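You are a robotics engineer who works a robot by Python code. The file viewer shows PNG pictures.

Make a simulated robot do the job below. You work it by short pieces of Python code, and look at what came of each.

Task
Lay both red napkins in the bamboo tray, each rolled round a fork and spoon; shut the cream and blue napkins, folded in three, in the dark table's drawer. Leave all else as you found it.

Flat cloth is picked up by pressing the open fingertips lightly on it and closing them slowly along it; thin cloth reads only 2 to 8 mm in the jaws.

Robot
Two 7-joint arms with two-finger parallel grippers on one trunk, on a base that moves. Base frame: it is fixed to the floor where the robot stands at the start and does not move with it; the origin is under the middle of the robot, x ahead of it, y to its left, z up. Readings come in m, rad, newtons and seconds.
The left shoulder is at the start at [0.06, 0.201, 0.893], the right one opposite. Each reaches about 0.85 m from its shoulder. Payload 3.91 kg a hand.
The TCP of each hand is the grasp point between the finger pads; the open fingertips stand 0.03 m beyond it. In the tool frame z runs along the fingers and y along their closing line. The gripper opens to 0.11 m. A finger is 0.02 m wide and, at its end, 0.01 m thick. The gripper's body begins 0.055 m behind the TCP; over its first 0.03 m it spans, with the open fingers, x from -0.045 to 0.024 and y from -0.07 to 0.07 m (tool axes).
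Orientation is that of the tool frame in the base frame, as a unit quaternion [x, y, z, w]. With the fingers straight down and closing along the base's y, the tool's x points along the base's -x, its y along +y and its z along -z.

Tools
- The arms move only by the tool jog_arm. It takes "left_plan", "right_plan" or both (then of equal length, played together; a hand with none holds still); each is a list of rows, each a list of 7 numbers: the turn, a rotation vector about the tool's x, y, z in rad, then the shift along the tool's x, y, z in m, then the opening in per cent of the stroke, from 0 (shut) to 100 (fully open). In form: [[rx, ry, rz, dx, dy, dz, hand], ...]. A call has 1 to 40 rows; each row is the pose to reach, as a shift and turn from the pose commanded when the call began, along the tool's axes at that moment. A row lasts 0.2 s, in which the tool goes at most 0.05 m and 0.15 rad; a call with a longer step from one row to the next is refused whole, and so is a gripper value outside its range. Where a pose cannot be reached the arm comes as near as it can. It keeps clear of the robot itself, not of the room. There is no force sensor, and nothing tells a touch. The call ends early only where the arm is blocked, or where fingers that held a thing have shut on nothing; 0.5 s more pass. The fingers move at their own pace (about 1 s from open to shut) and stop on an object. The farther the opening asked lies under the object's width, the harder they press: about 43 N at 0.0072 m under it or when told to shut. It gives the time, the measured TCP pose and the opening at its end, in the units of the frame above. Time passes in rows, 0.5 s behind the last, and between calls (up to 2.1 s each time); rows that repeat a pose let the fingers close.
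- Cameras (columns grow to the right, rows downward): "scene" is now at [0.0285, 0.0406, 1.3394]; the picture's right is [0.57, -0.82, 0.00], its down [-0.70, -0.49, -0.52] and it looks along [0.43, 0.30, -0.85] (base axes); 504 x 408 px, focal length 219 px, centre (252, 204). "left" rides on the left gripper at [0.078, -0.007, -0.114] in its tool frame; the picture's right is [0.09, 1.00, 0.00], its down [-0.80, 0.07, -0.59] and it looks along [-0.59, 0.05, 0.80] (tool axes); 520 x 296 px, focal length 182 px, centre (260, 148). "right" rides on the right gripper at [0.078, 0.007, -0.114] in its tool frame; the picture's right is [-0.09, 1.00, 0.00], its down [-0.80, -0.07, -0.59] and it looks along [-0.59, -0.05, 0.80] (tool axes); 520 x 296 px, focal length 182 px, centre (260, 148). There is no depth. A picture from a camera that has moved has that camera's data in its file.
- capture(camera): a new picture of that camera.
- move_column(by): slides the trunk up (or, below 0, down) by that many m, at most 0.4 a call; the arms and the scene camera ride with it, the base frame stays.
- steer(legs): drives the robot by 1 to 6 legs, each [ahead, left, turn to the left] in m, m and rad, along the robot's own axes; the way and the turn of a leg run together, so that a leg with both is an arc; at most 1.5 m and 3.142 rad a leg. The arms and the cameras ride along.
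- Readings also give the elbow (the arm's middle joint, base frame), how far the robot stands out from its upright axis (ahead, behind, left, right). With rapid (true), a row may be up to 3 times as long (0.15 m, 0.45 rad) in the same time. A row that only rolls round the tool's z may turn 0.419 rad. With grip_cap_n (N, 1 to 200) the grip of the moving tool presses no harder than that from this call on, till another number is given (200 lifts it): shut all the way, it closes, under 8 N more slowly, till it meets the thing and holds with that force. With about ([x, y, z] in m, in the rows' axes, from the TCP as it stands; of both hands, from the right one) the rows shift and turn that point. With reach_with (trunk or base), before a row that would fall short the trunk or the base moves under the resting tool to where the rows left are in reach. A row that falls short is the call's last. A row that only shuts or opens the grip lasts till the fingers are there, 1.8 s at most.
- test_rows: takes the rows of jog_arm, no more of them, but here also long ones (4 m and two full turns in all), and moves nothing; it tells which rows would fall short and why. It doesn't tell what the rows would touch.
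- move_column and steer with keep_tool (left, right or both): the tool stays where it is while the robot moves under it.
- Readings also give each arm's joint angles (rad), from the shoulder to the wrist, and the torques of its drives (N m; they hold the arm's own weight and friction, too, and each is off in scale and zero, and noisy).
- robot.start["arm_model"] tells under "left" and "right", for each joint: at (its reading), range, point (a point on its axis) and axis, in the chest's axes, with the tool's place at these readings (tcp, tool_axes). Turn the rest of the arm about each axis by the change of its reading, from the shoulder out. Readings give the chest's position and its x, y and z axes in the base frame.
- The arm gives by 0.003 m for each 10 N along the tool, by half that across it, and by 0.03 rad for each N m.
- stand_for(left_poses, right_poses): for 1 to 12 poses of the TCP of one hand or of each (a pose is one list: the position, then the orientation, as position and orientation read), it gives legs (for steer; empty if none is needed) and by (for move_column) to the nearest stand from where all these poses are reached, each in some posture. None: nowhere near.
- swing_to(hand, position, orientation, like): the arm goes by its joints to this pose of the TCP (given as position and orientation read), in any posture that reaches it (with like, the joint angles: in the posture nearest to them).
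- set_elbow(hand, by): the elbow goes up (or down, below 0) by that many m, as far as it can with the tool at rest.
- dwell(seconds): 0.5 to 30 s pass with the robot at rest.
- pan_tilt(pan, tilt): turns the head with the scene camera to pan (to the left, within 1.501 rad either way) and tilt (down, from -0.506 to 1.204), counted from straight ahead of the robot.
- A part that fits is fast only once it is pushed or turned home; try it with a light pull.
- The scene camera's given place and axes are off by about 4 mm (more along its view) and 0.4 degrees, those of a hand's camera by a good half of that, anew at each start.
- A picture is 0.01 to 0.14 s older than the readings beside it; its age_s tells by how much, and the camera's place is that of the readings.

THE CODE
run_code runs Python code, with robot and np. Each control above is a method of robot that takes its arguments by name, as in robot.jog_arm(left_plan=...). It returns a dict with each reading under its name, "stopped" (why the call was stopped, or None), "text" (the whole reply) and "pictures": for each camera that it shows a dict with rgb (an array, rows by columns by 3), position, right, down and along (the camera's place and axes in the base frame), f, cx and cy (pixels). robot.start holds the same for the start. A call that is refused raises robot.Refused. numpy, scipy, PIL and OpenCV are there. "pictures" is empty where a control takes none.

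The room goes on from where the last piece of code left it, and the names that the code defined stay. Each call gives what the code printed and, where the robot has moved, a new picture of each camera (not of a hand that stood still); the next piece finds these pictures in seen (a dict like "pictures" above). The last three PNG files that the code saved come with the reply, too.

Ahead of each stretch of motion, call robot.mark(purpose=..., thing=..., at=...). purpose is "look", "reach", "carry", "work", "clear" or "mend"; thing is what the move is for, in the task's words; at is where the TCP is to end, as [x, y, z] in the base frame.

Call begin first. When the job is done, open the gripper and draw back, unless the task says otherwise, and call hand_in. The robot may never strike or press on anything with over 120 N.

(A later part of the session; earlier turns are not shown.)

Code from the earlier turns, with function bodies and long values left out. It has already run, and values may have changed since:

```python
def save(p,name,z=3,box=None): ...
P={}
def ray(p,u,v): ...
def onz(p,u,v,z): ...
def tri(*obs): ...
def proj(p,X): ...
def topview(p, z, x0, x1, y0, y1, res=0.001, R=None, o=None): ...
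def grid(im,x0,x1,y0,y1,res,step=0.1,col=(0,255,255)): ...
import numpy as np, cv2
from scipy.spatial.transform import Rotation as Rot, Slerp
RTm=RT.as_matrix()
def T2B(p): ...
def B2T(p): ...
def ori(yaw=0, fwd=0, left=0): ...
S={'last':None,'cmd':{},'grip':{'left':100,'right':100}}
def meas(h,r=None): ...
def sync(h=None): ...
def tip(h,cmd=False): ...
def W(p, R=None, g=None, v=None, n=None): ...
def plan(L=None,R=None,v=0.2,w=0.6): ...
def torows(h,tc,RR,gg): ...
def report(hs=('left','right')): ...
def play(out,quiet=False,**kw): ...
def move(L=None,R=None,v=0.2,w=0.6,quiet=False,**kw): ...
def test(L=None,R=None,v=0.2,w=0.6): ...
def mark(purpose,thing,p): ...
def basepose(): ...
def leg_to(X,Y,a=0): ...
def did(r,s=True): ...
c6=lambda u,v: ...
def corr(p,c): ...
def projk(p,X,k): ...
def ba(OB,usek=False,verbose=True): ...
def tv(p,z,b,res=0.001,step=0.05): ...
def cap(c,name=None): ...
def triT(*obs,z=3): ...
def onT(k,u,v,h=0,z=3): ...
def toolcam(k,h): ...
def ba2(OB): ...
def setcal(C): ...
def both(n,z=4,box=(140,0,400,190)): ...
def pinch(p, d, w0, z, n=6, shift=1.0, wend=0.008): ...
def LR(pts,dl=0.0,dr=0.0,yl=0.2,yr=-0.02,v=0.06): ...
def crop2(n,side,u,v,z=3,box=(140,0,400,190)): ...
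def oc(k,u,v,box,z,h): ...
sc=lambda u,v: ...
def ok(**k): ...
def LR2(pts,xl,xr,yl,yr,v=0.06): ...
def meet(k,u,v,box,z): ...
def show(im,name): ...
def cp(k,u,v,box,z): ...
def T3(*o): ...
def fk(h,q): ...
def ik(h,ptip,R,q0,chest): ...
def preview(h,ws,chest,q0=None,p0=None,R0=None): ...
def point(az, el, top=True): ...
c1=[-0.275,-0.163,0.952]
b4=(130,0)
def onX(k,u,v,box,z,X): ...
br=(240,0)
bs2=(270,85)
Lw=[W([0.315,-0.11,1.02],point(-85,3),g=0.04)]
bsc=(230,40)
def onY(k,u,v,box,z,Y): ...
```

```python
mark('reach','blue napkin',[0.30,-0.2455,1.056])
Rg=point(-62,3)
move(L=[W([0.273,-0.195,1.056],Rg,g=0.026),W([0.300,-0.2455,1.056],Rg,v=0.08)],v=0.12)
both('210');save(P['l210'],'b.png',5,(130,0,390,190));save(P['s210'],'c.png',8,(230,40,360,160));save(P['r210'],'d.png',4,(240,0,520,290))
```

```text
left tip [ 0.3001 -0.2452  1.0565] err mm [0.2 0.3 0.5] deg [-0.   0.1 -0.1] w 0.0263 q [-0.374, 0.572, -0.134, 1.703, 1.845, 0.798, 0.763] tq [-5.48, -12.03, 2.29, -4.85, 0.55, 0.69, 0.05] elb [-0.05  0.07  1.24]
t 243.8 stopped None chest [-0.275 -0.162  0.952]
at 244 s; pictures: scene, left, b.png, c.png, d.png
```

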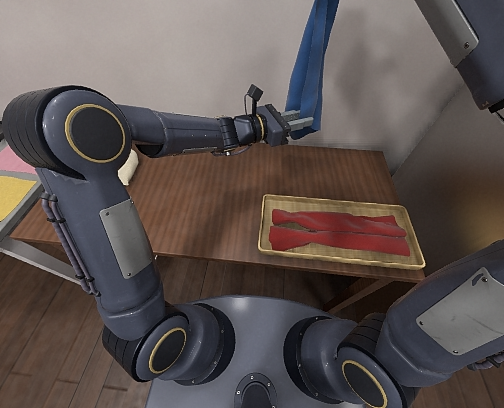

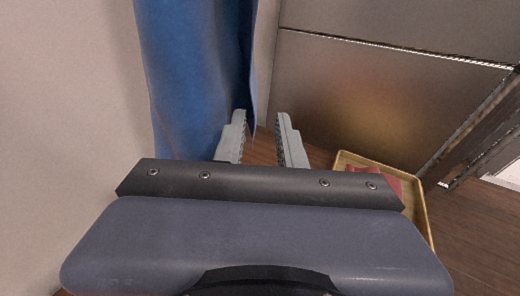

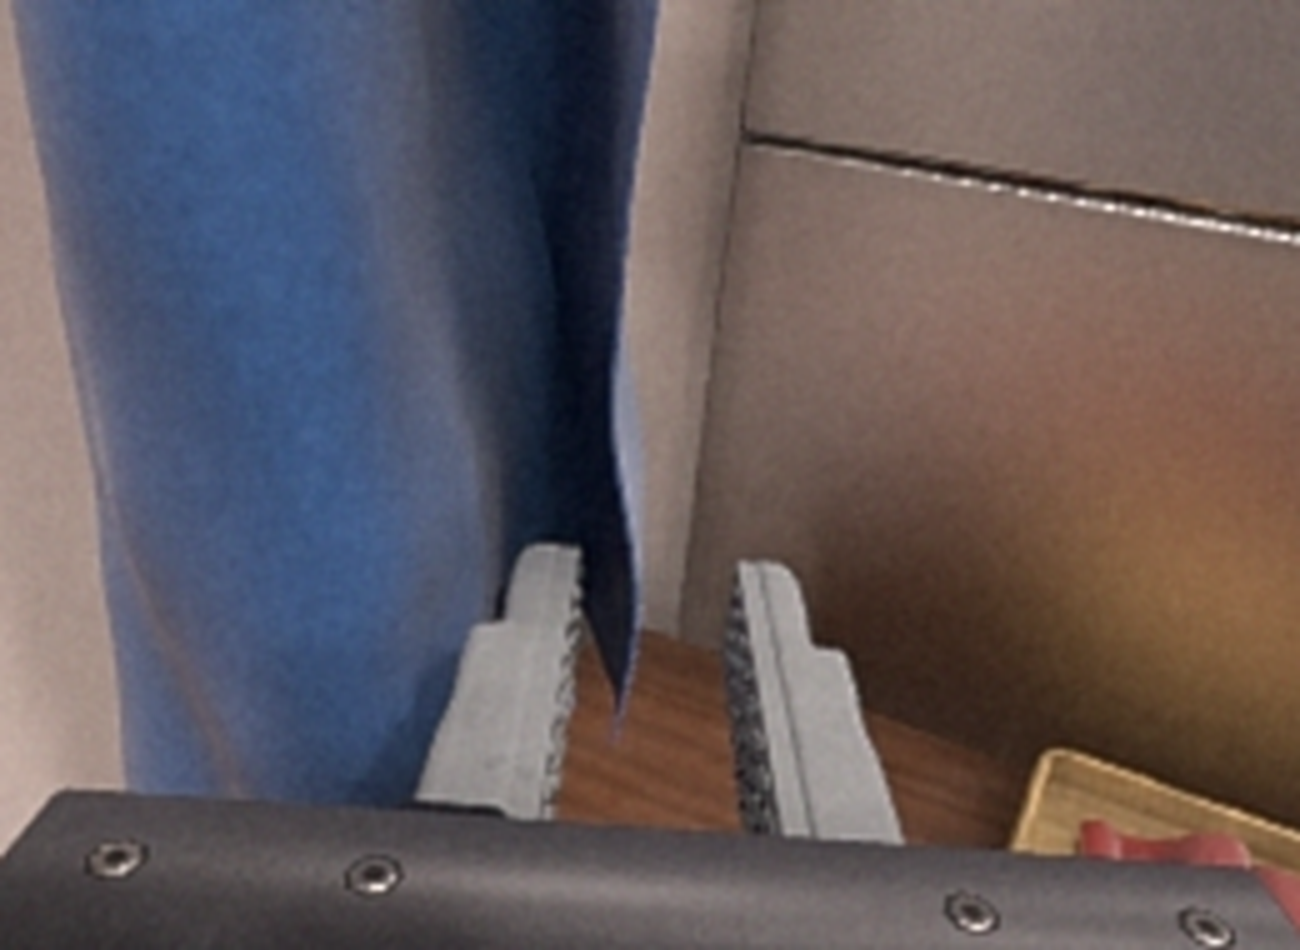

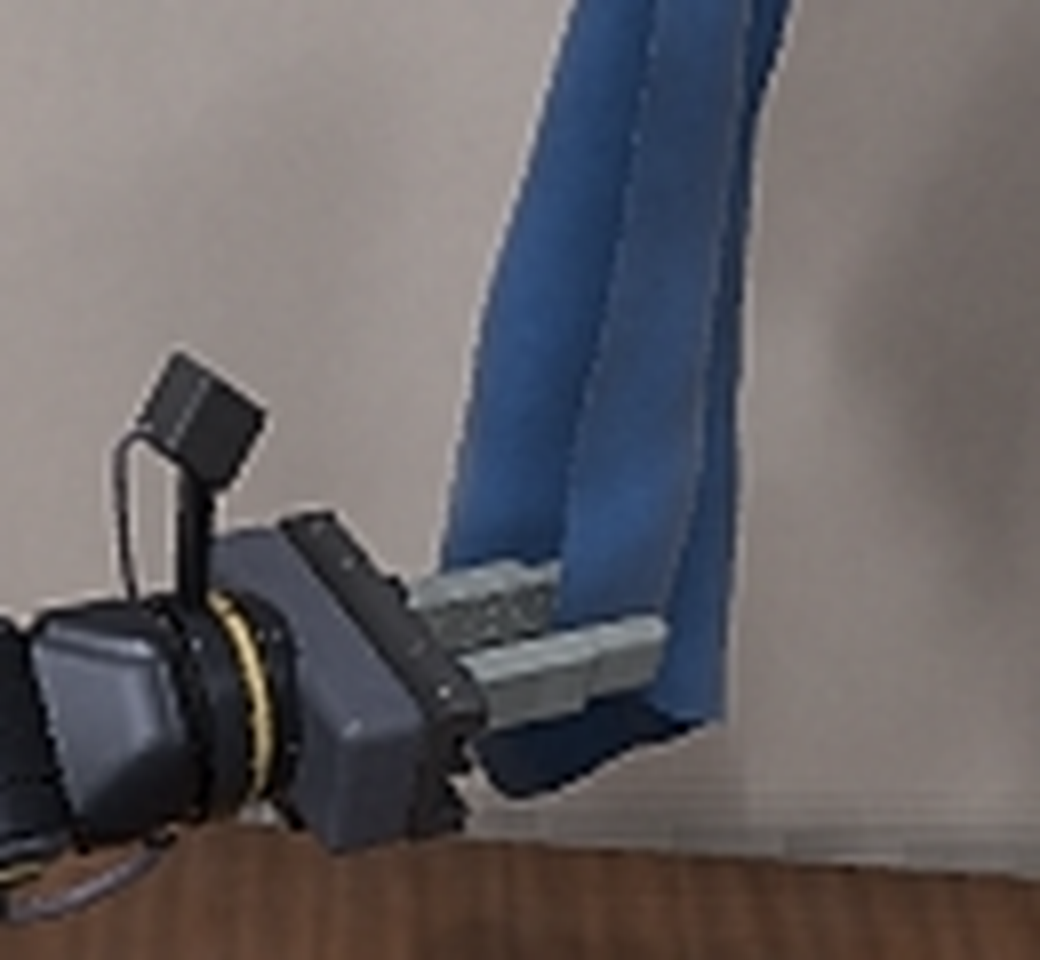

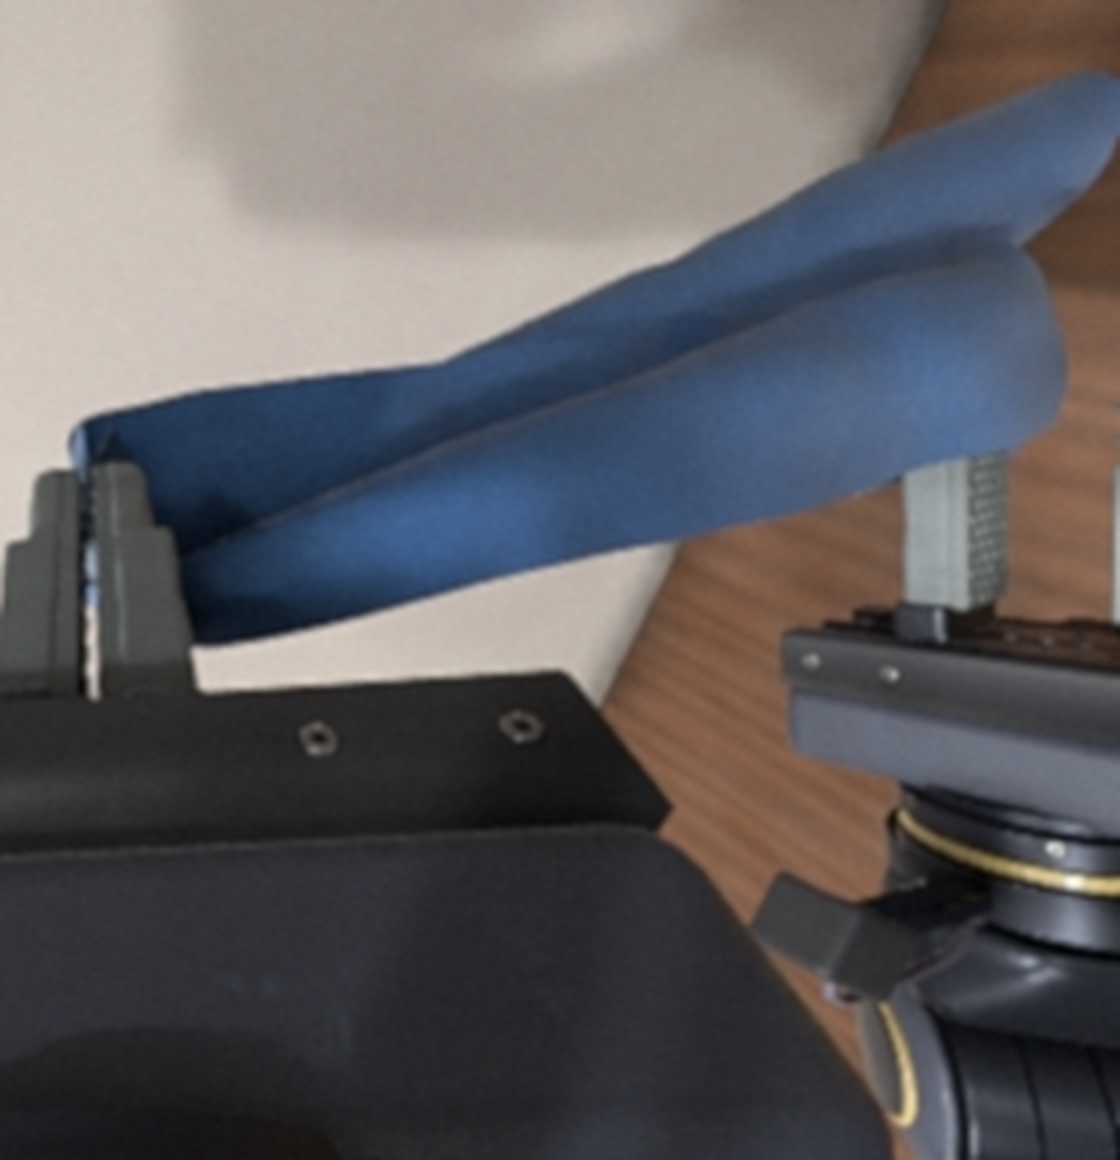

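```python
move(L=[W([0.3015,-0.2447,1.056],g=0.0,n=3)])
mark('work','blue napkin',[0.25,-0.025,1.18])
RL=ori(90,25);Rm=Slerp([0,1],Rot.concatenate([S['cmd']['left'][1],RL]))(0.5)
Lw=[W([0.265,-0.12,1.095],Rm),W([0.24,-0.028,1.18],RL)]
Rw=[W([0.29,-0.29,1.285],ori(100,52)),W([0.24,-0.298,1.18],ori(120,25))]
if S['last']['left_grip_width']<0.012 and ok(L=Lw,R=Rw): move(L=Lw,R=Rw,v=0.16,w=0.55)
both('211');save(P['l211'],'b.png',3);save(P['s211'],'c.png',5,(130,0,400,200));save(P['r211'],'d.png',3)
```

```text
left tip [ 0.3013 -0.244   1.0562] err mm [-0.2  0.7  0.2] deg [-0.   0.2 -0. ] w 0.0016 q [-0.37, 0.574, -0.136, 1.7, 1.84, 0.799, 0.77] tq [-4.9, -11.18, 2.15, -5.35, 0.43, 0.75, 0.11] elb [-0.05  0.07  1.24]
t 245.7 stopped None chest [-0.275 -0.162  0.952]
14 rows: every row is in reach
left tip [ 0.2396 -0.0265  1.1804] err mm [-0.5  1.7  0.4] deg [-0.3 -0.1  0.2] w 0.0016 q [-0.969, 0.389, -0.709, 1.004, -0.197, 1.508, 1.813] tq [-3.67, -4.81, 0.66, -5.67, -0.1, -0.69, 0.06] elb [-0.14  0.05  1.28]
right tip [ 0.2389 -0.2978  1.1803] err mm [-1.1  0.2  0.3] deg [0.1 0.1 0.1] w 0.002 q [-0.459, 0.33, 0.127, 1.005, -0.552, 1.588, -1.67] tq [-3.43, -8.03, 3.02, -7.4, -0.33, -0.38, 0.1] elb [-0.12 -0.43  1.27]
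t 249.4 stopped None chest [-0.275 -0.162  0.952]
at 251 s; pictures: scene, right, left, b.png, c.png, d.png
```

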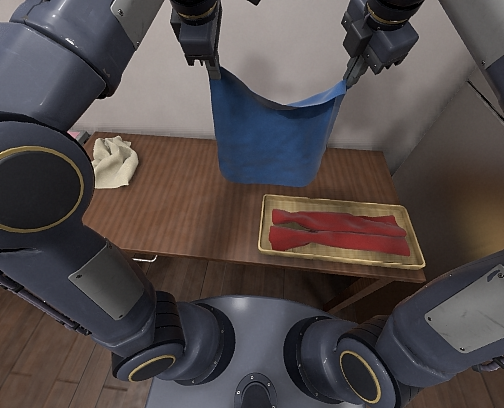

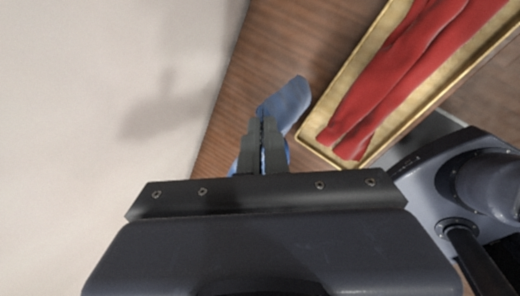

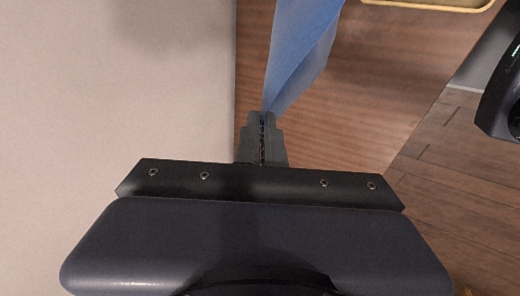

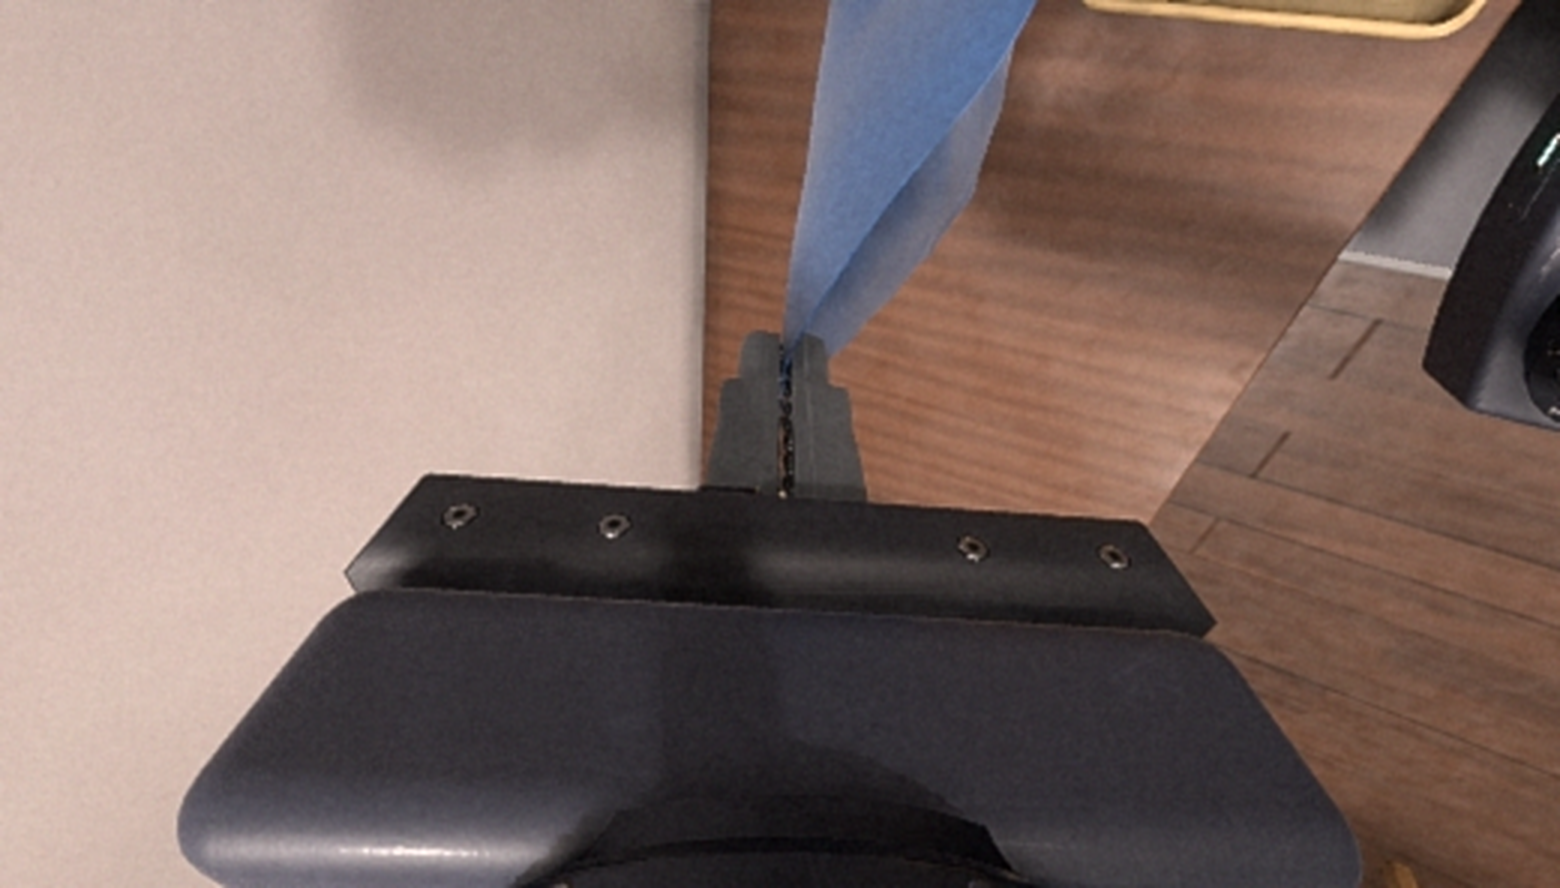

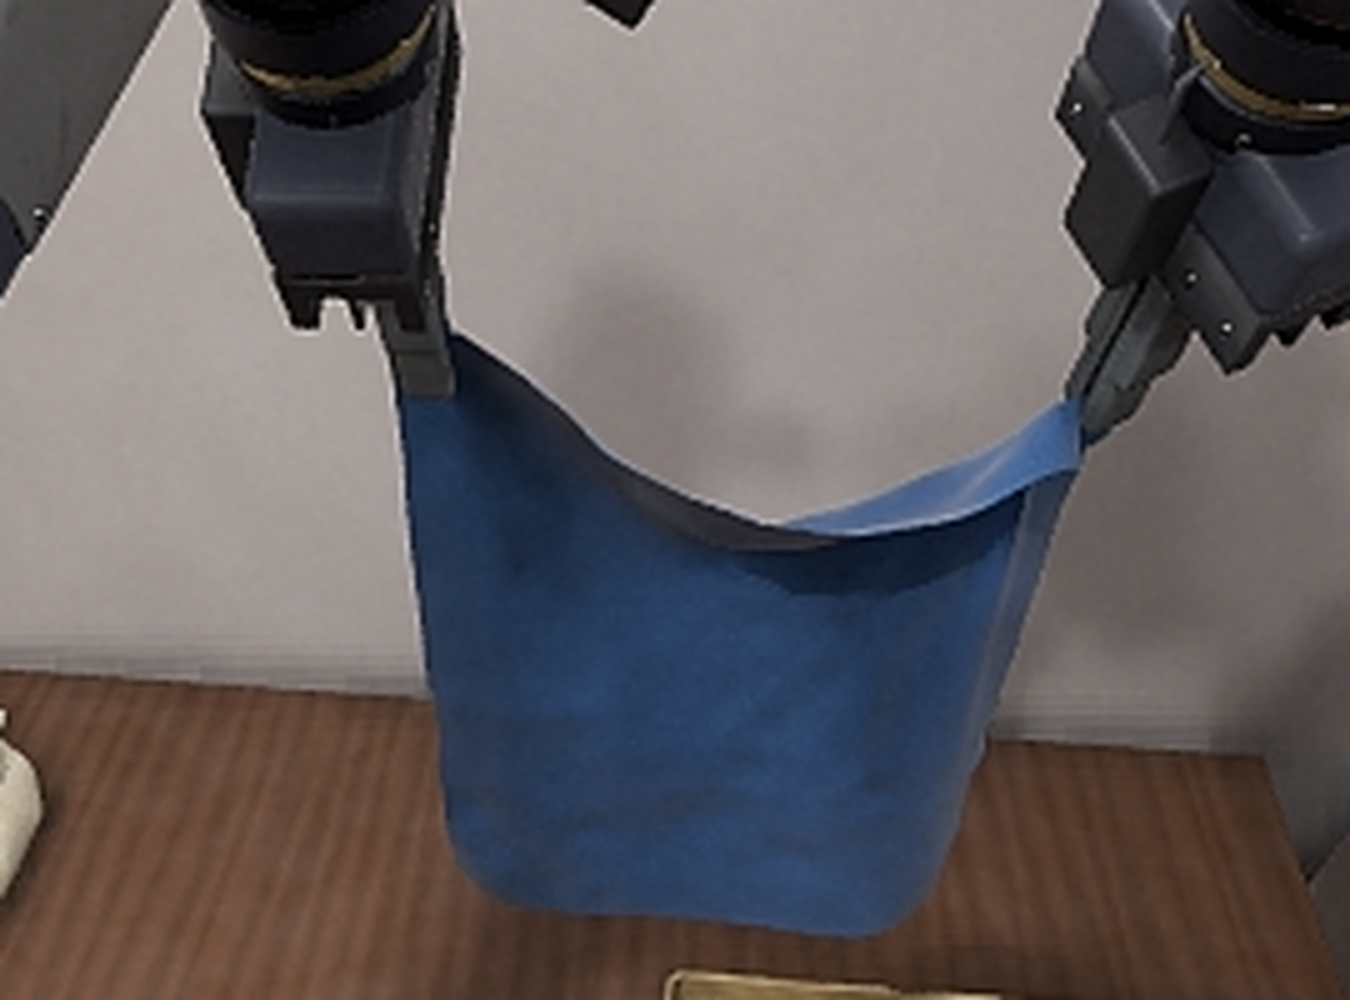

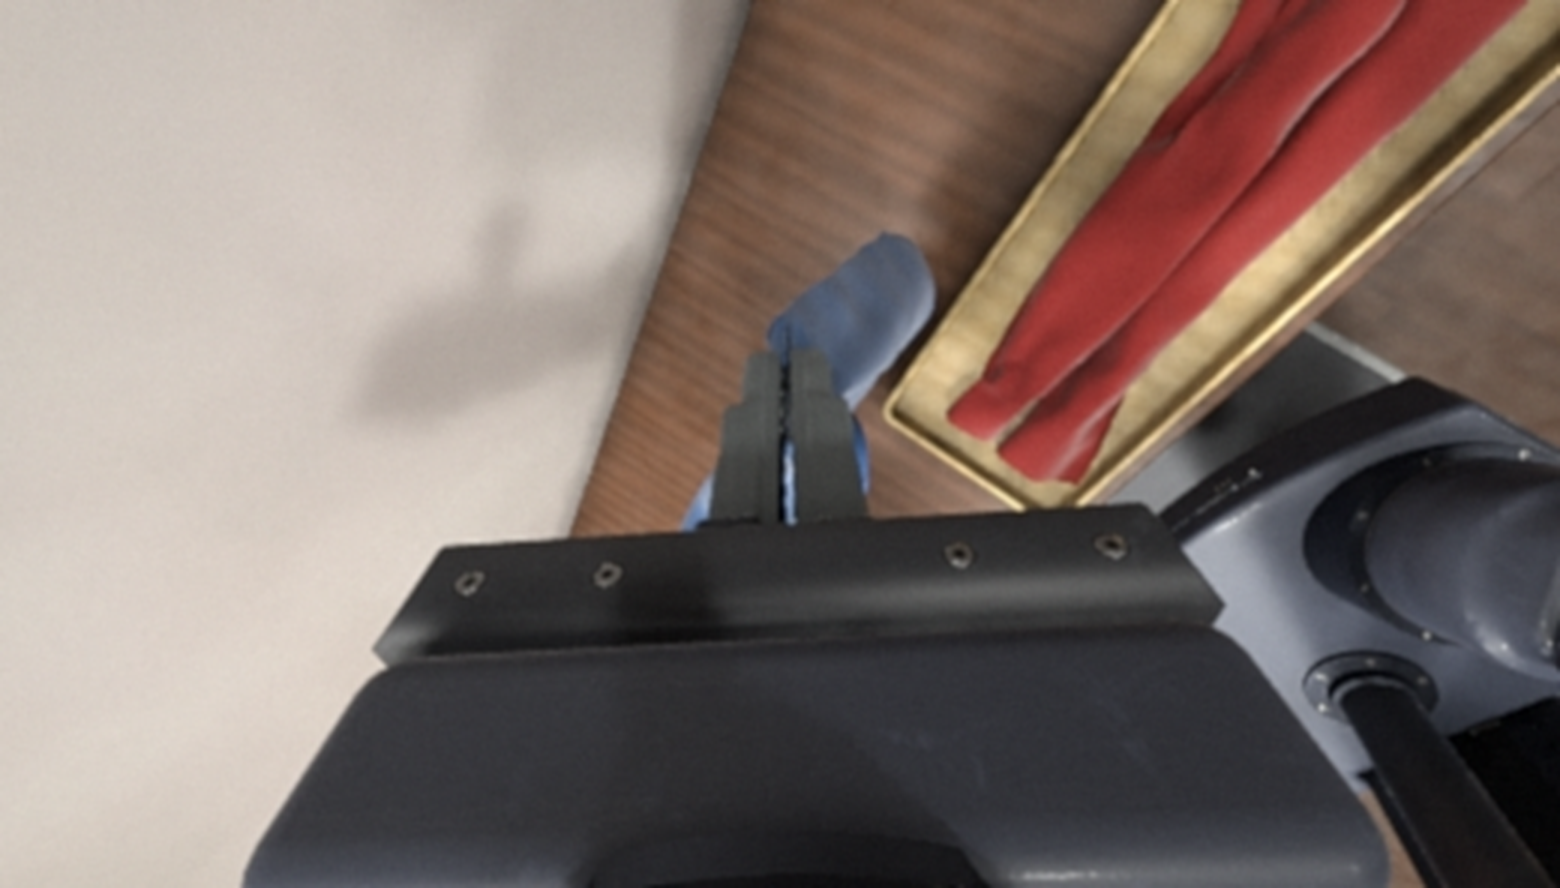

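```python
bs=(130,0)
for X in (0.21,0.24):
    pts=np.array([onX('s211',u,v,bs,5,X) for u,v in [(455,335),(530,385),(600,450),(680,525),(760,550),(850,540),(950,515),(1020,490),(1080,465)]]);print(pts,np.linalg.norm(np.diff(pts,axis=0),axis=1).sum())
    print('ridge',onX('s211',770,525,bs,5,X),'bottom',onX('s211',520,905,bs,5,X),onX('s211',860,935,bs,5,X),onX('s211',455,850,bs,5,X),onX('s211',940,880,bs,5,X))
print(T3(cp('s211',448,830,bs,5),cp('l211',975,190,(0,0),3)))
save(P['s211'],'c.png',14,(310,55,375,115))
```

```text
[[ 0.21  -0.045  1.206]
 [ 0.21  -0.073  1.189]
 [ 0.21  -0.1    1.165]
 [ 0.21  -0.134  1.134]
 [ 0.21  -0.169  1.125]
 [ 0.21  -0.207  1.132]
 [ 0.21  -0.246  1.145]
 [ 0.21  -0.271  1.157]
 [ 0.21  -0.291  1.168]] 0.2813361941488529
ridge [ 0.21  -0.172  1.136] bottom [ 0.21  -0.047  0.878] [ 0.21  -0.258  0.873] [ 0.21  -0.011  0.923] [ 0.21  -0.294  0.927]
[[ 0.24  -0.038  1.193]
 [ 0.24  -0.068  1.175]
 [ 0.24  -0.097  1.149]
 [ 0.24  -0.133  1.117]
 [ 0.24  -0.171  1.106]
 [ 0.24  -0.211  1.114]
 [ 0.24  -0.252  1.128]
 [ 0.24  -0.279  1.14 ]
 [ 0.24  -0.3    1.152]] 0.29951071556614195
ridge [ 0.24  -0.174  1.119] bottom [ 0.24  -0.04   0.843] [ 0.24  -0.265  0.837] [ 0.24  -0.002  0.891] [ 0.24  -0.304  0.895]
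(array([ 0.2243, -0.0221,  0.9254]), [0.0173, 0.0173])
at 251 s; pictures: c.png
```

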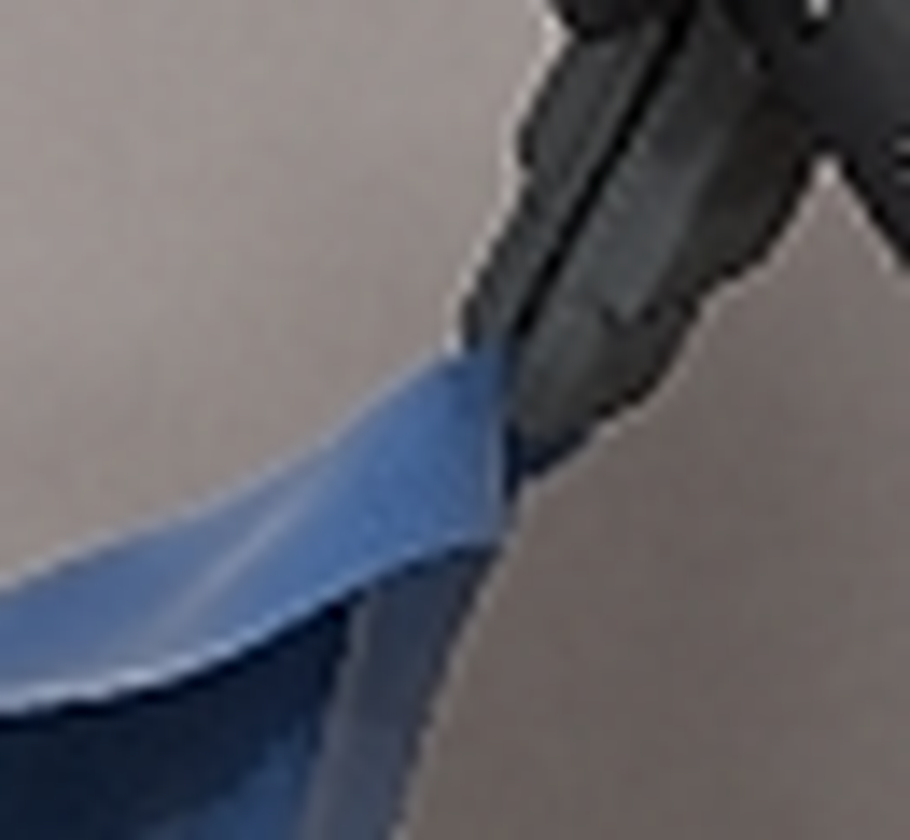

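```python
mark('carry','blue napkin',[0.45,0.195,1.17])
did(robot.steer(legs=[leg_to(-0.278,0.045,0)]));print(basepose(),S['last']['stopped'])
yL,yR=0.196,-0.106
Lw=[W([0.445,yL,1.175],ori(90,55))];Rw=[W([0.445,yR,1.175],ori(90,55))]
if ok(L=Lw,R=Rw): move(L=Lw,R=Rw,v=0.14)
both('212');save(P['s212'],'c.png',5,(130,0,400,200))
```

```text
[-0.2765  0.0519  0.001 ] None
7 rows: every row is in reach
left tip [0.4446 0.1957 1.1753] err mm [-0.3 -0.3  0.4] deg [0.1 0.2 0.1] w 0.0016 q [-0.648, 0.649, -0.646, 0.855, -0.093, 0.824, 1.709] tq [-5.82, -11.4, -0.1, -6.78, -0.13, -1.05, 0.07] elb [-0.05  0.23  1.25]
right tip [ 0.4447 -0.1062  1.1756] err mm [-0.3 -0.2  0.6] deg [-0.1  0.   0.1] w 0.002 q [-0.342, 0.579, -0.002, 0.866, -0.637, 0.883, -1.215] tq [-5.25, -12.15, 2.59, -8.51, -0.39, -0.88, 0.12] elb [-0.04 -0.19  1.24]
t 256.5 stopped None chest [-0.275  0.048  0.952]
at 258 s; pictures: scene, right, left, c.png
```

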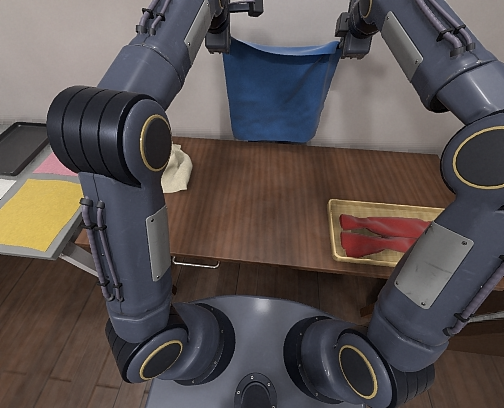

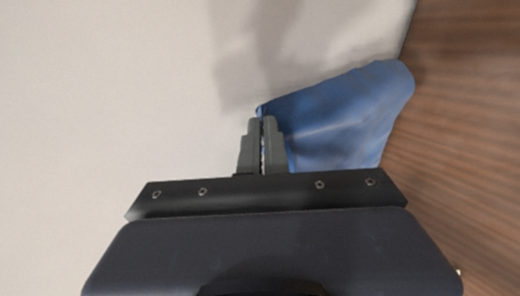

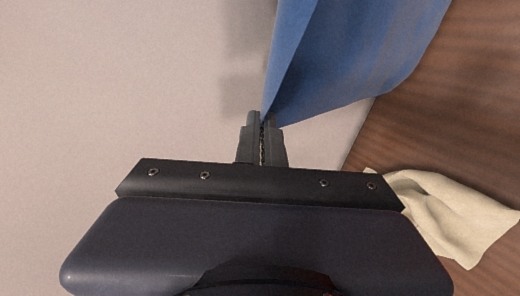

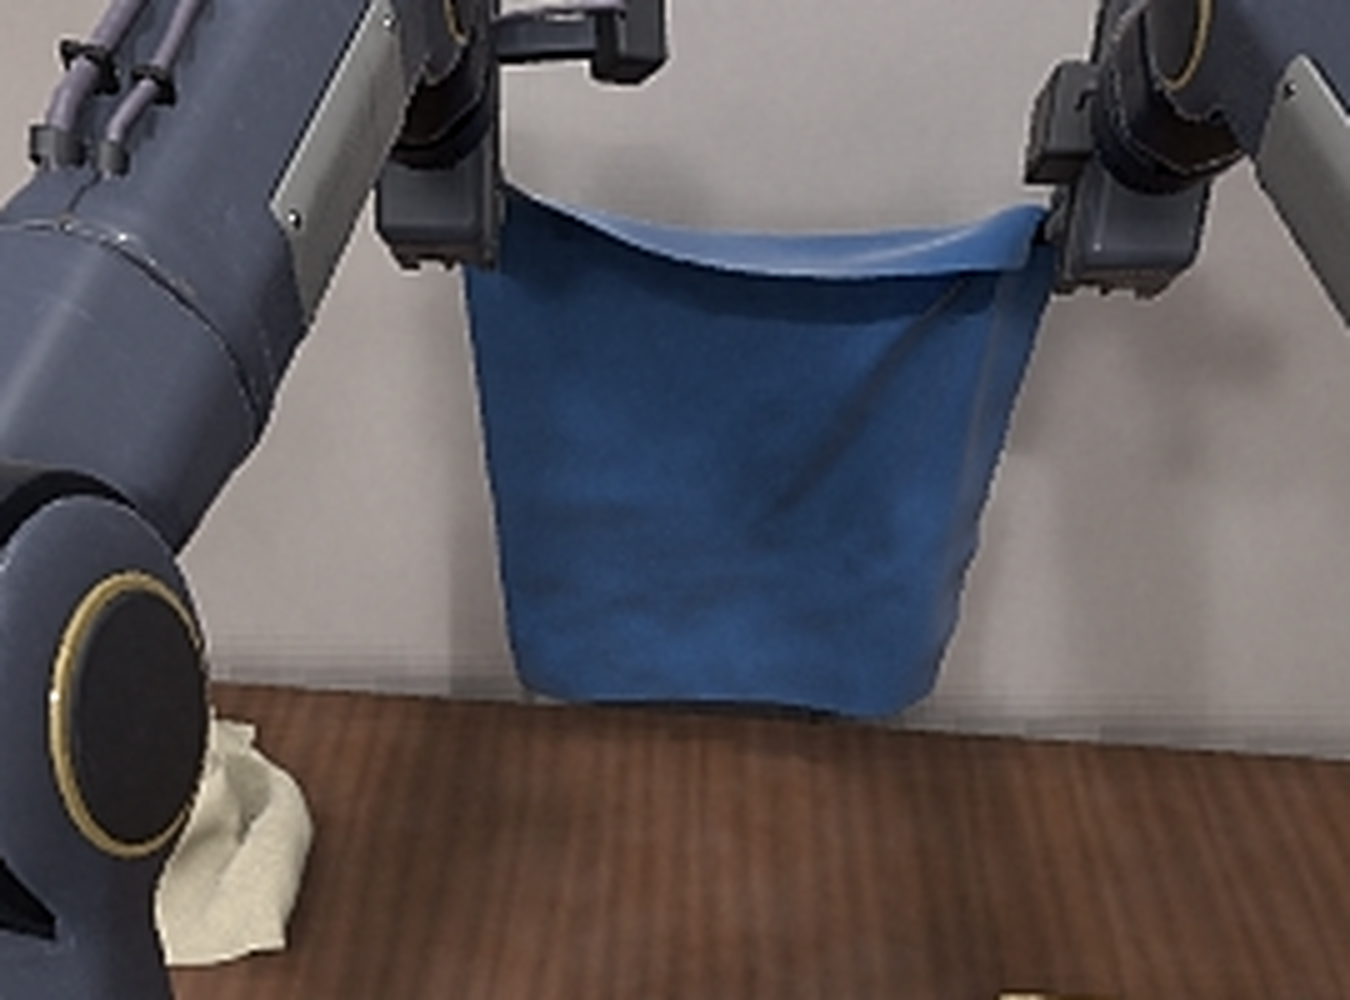

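```python
mark('work','blue napkin',[0.03,0.197,0.825])
yL,yR=0.198,-0.108
path=[(0.425,1.125,52),(0.35,1.04,45),(0.22,0.925,32),(0.10,0.85,22),(0.03,0.826,18)]
Lw=[W([x,yL,z],ori(90,f)) for x,z,f in path];Rw=[W([x,yR,z],ori(90,f)) for x,z,f in path]
if ok(L=Lw,R=Rw): move(L=Lw,R=Rw,v=0.16)
both('213');save(P['s213'],'c.png',5,(130,110,400,310));show(tv(P['s213'],0.801,(-0.03,0.5,-0.2,0.35),0.0005),'d.png')
```

```text
16 rows: every row is in reach
left tip [0.0295 0.1982 0.8258] err mm [-0.5  0.2 -0.2] deg [ 0.   0.1 -0.1] w 0.0016 q [-1.602, 0.208, -1.243, 2.501, -0.553, 0.456, 2.379] tq [-1.09, 1.94, 0.86, -3.99, -0.05, -0.28, 0.02] elb [-0.22  0.3   1.29]
right tip [ 0.0304 -0.1083  0.8257] err mm [ 0.5 -0.2 -0.2] deg [-0.2  0.2 -0.1] w 0.002 q [-0.494, 0.059, -0.086, 2.506, -0.86, 0.59, -0.482] tq [-1.47, -2.18, 2.01, -5.76, -0.28, -0.02, 0.14] elb [-0.2  -0.26  1.27]
t 264.1 stopped None chest [-0.276  0.048  0.952]
at 264 s; pictures: scene, right, left, c.png, d.png
```

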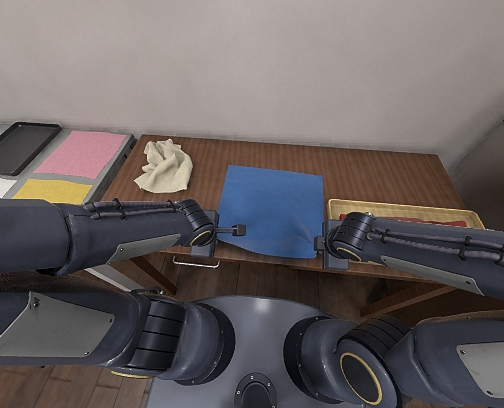

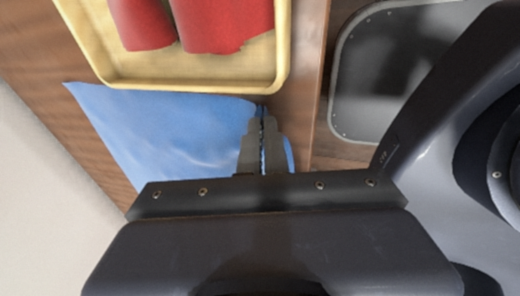

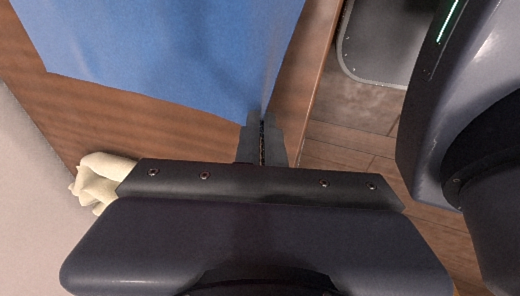

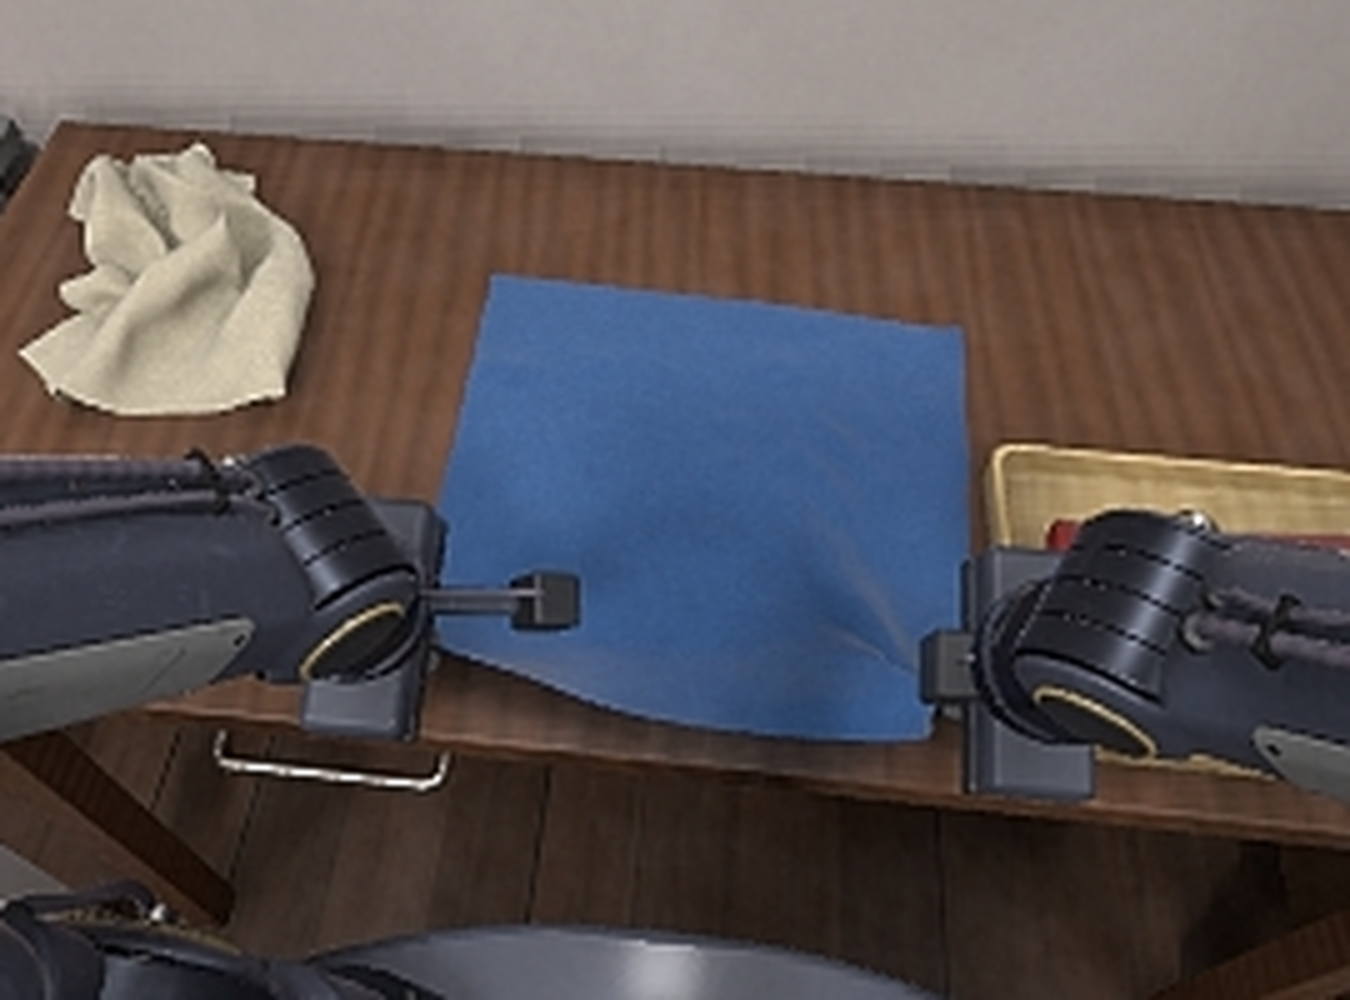

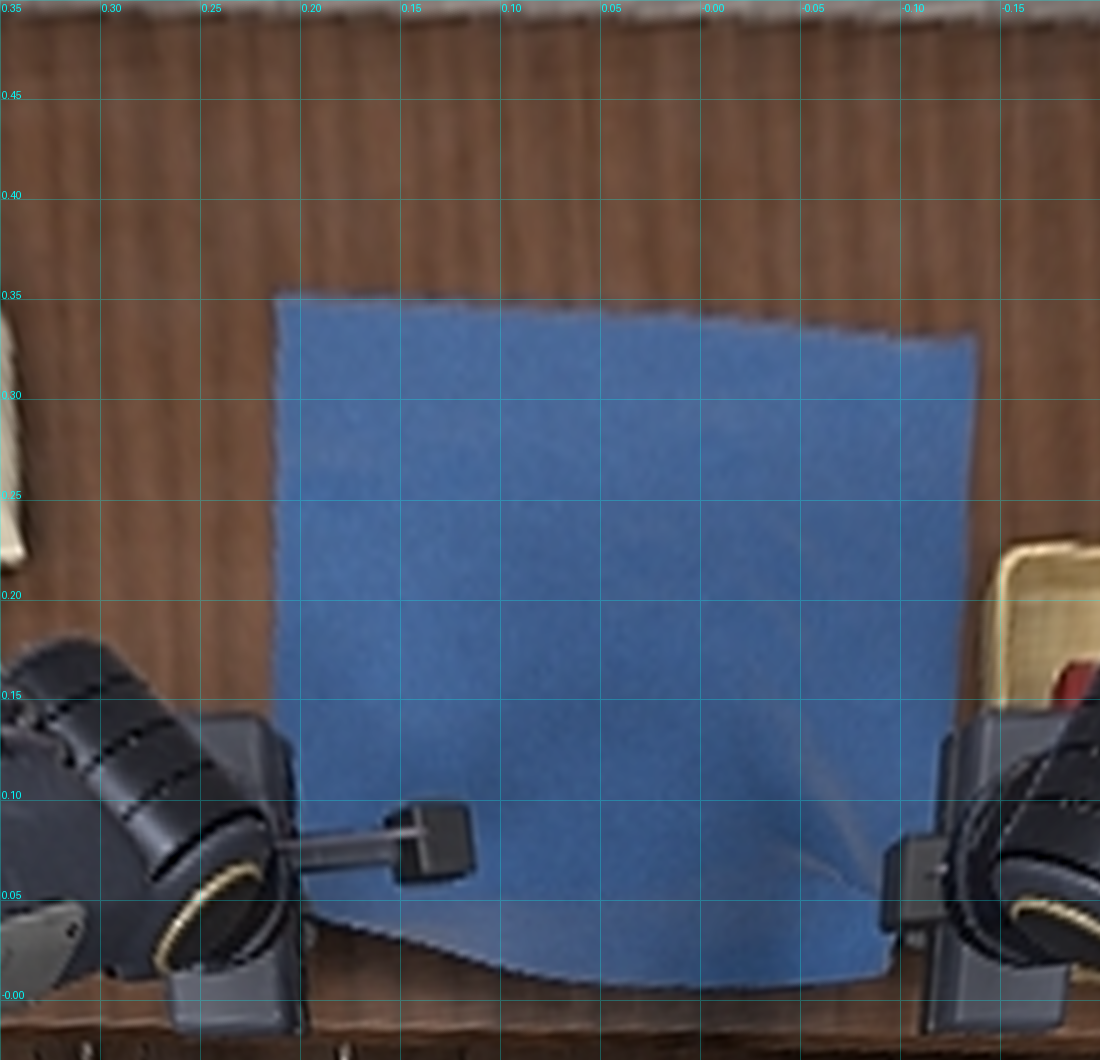

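```python
mark('work','blue napkin',[0.206,0.196,0.808])
Lw=[W([0.06,0.198,0.862],ori(90,5)),W([0.12,0.197,0.88],ori(90,-12)),W([0.178,0.196,0.848],ori(90,-28)),W([0.205,0.196,0.811],ori(90,-35))]
Rw=[W([0.052,-0.109,0.853],ori(90,5)),W([0.10,-0.111,0.868],ori(90,-12)),W([0.147,-0.112,0.843],ori(90,-28)),W([0.168,-0.112,0.811],ori(90,-35))]
if ok(L=Lw,R=Rw): move(L=Lw,R=Rw,v=0.11,w=0.5)
both('214');save(P['r214'],'b.png',3);save(P['l214'],'c.png',3);show(tv(P['s214'],0.803,(-0.03,0.5,-0.2,0.35),0.0005),'d.png')
```

```text
10 rows: every row is in reach
left tip [0.2052 0.1963 0.8111] err mm [0.3 0.3 0. ] deg [-0.   0.1 -0.1] w 0.0016 q [-0.435, 1.103, -0.675, 1.065, 0.243, 1.735, 1.527] tq [-7.49, -16.2, -1.11, -3.99, -0.08, 0.54, 0.04] elb [0.06 0.18 1.14]
right tip [ 0.1684 -0.1119  0.8111] err mm [0.3 0.1 0.2] deg [ 0.  -0.3 -0. ] w 0.002 q [-0.178, 0.892, -0.124, 1.286, -0.148, 1.611, -1.346] tq [-5.1, -13.61, 2.28, -6.24, -0.05, 0.92, 0.14] elb [ 0.04 -0.18  1.17]
t 267.2 stopped None chest [-0.275  0.048  0.953]
at 268 s; pictures: scene, right, left, b.png, c.png, d.png
```

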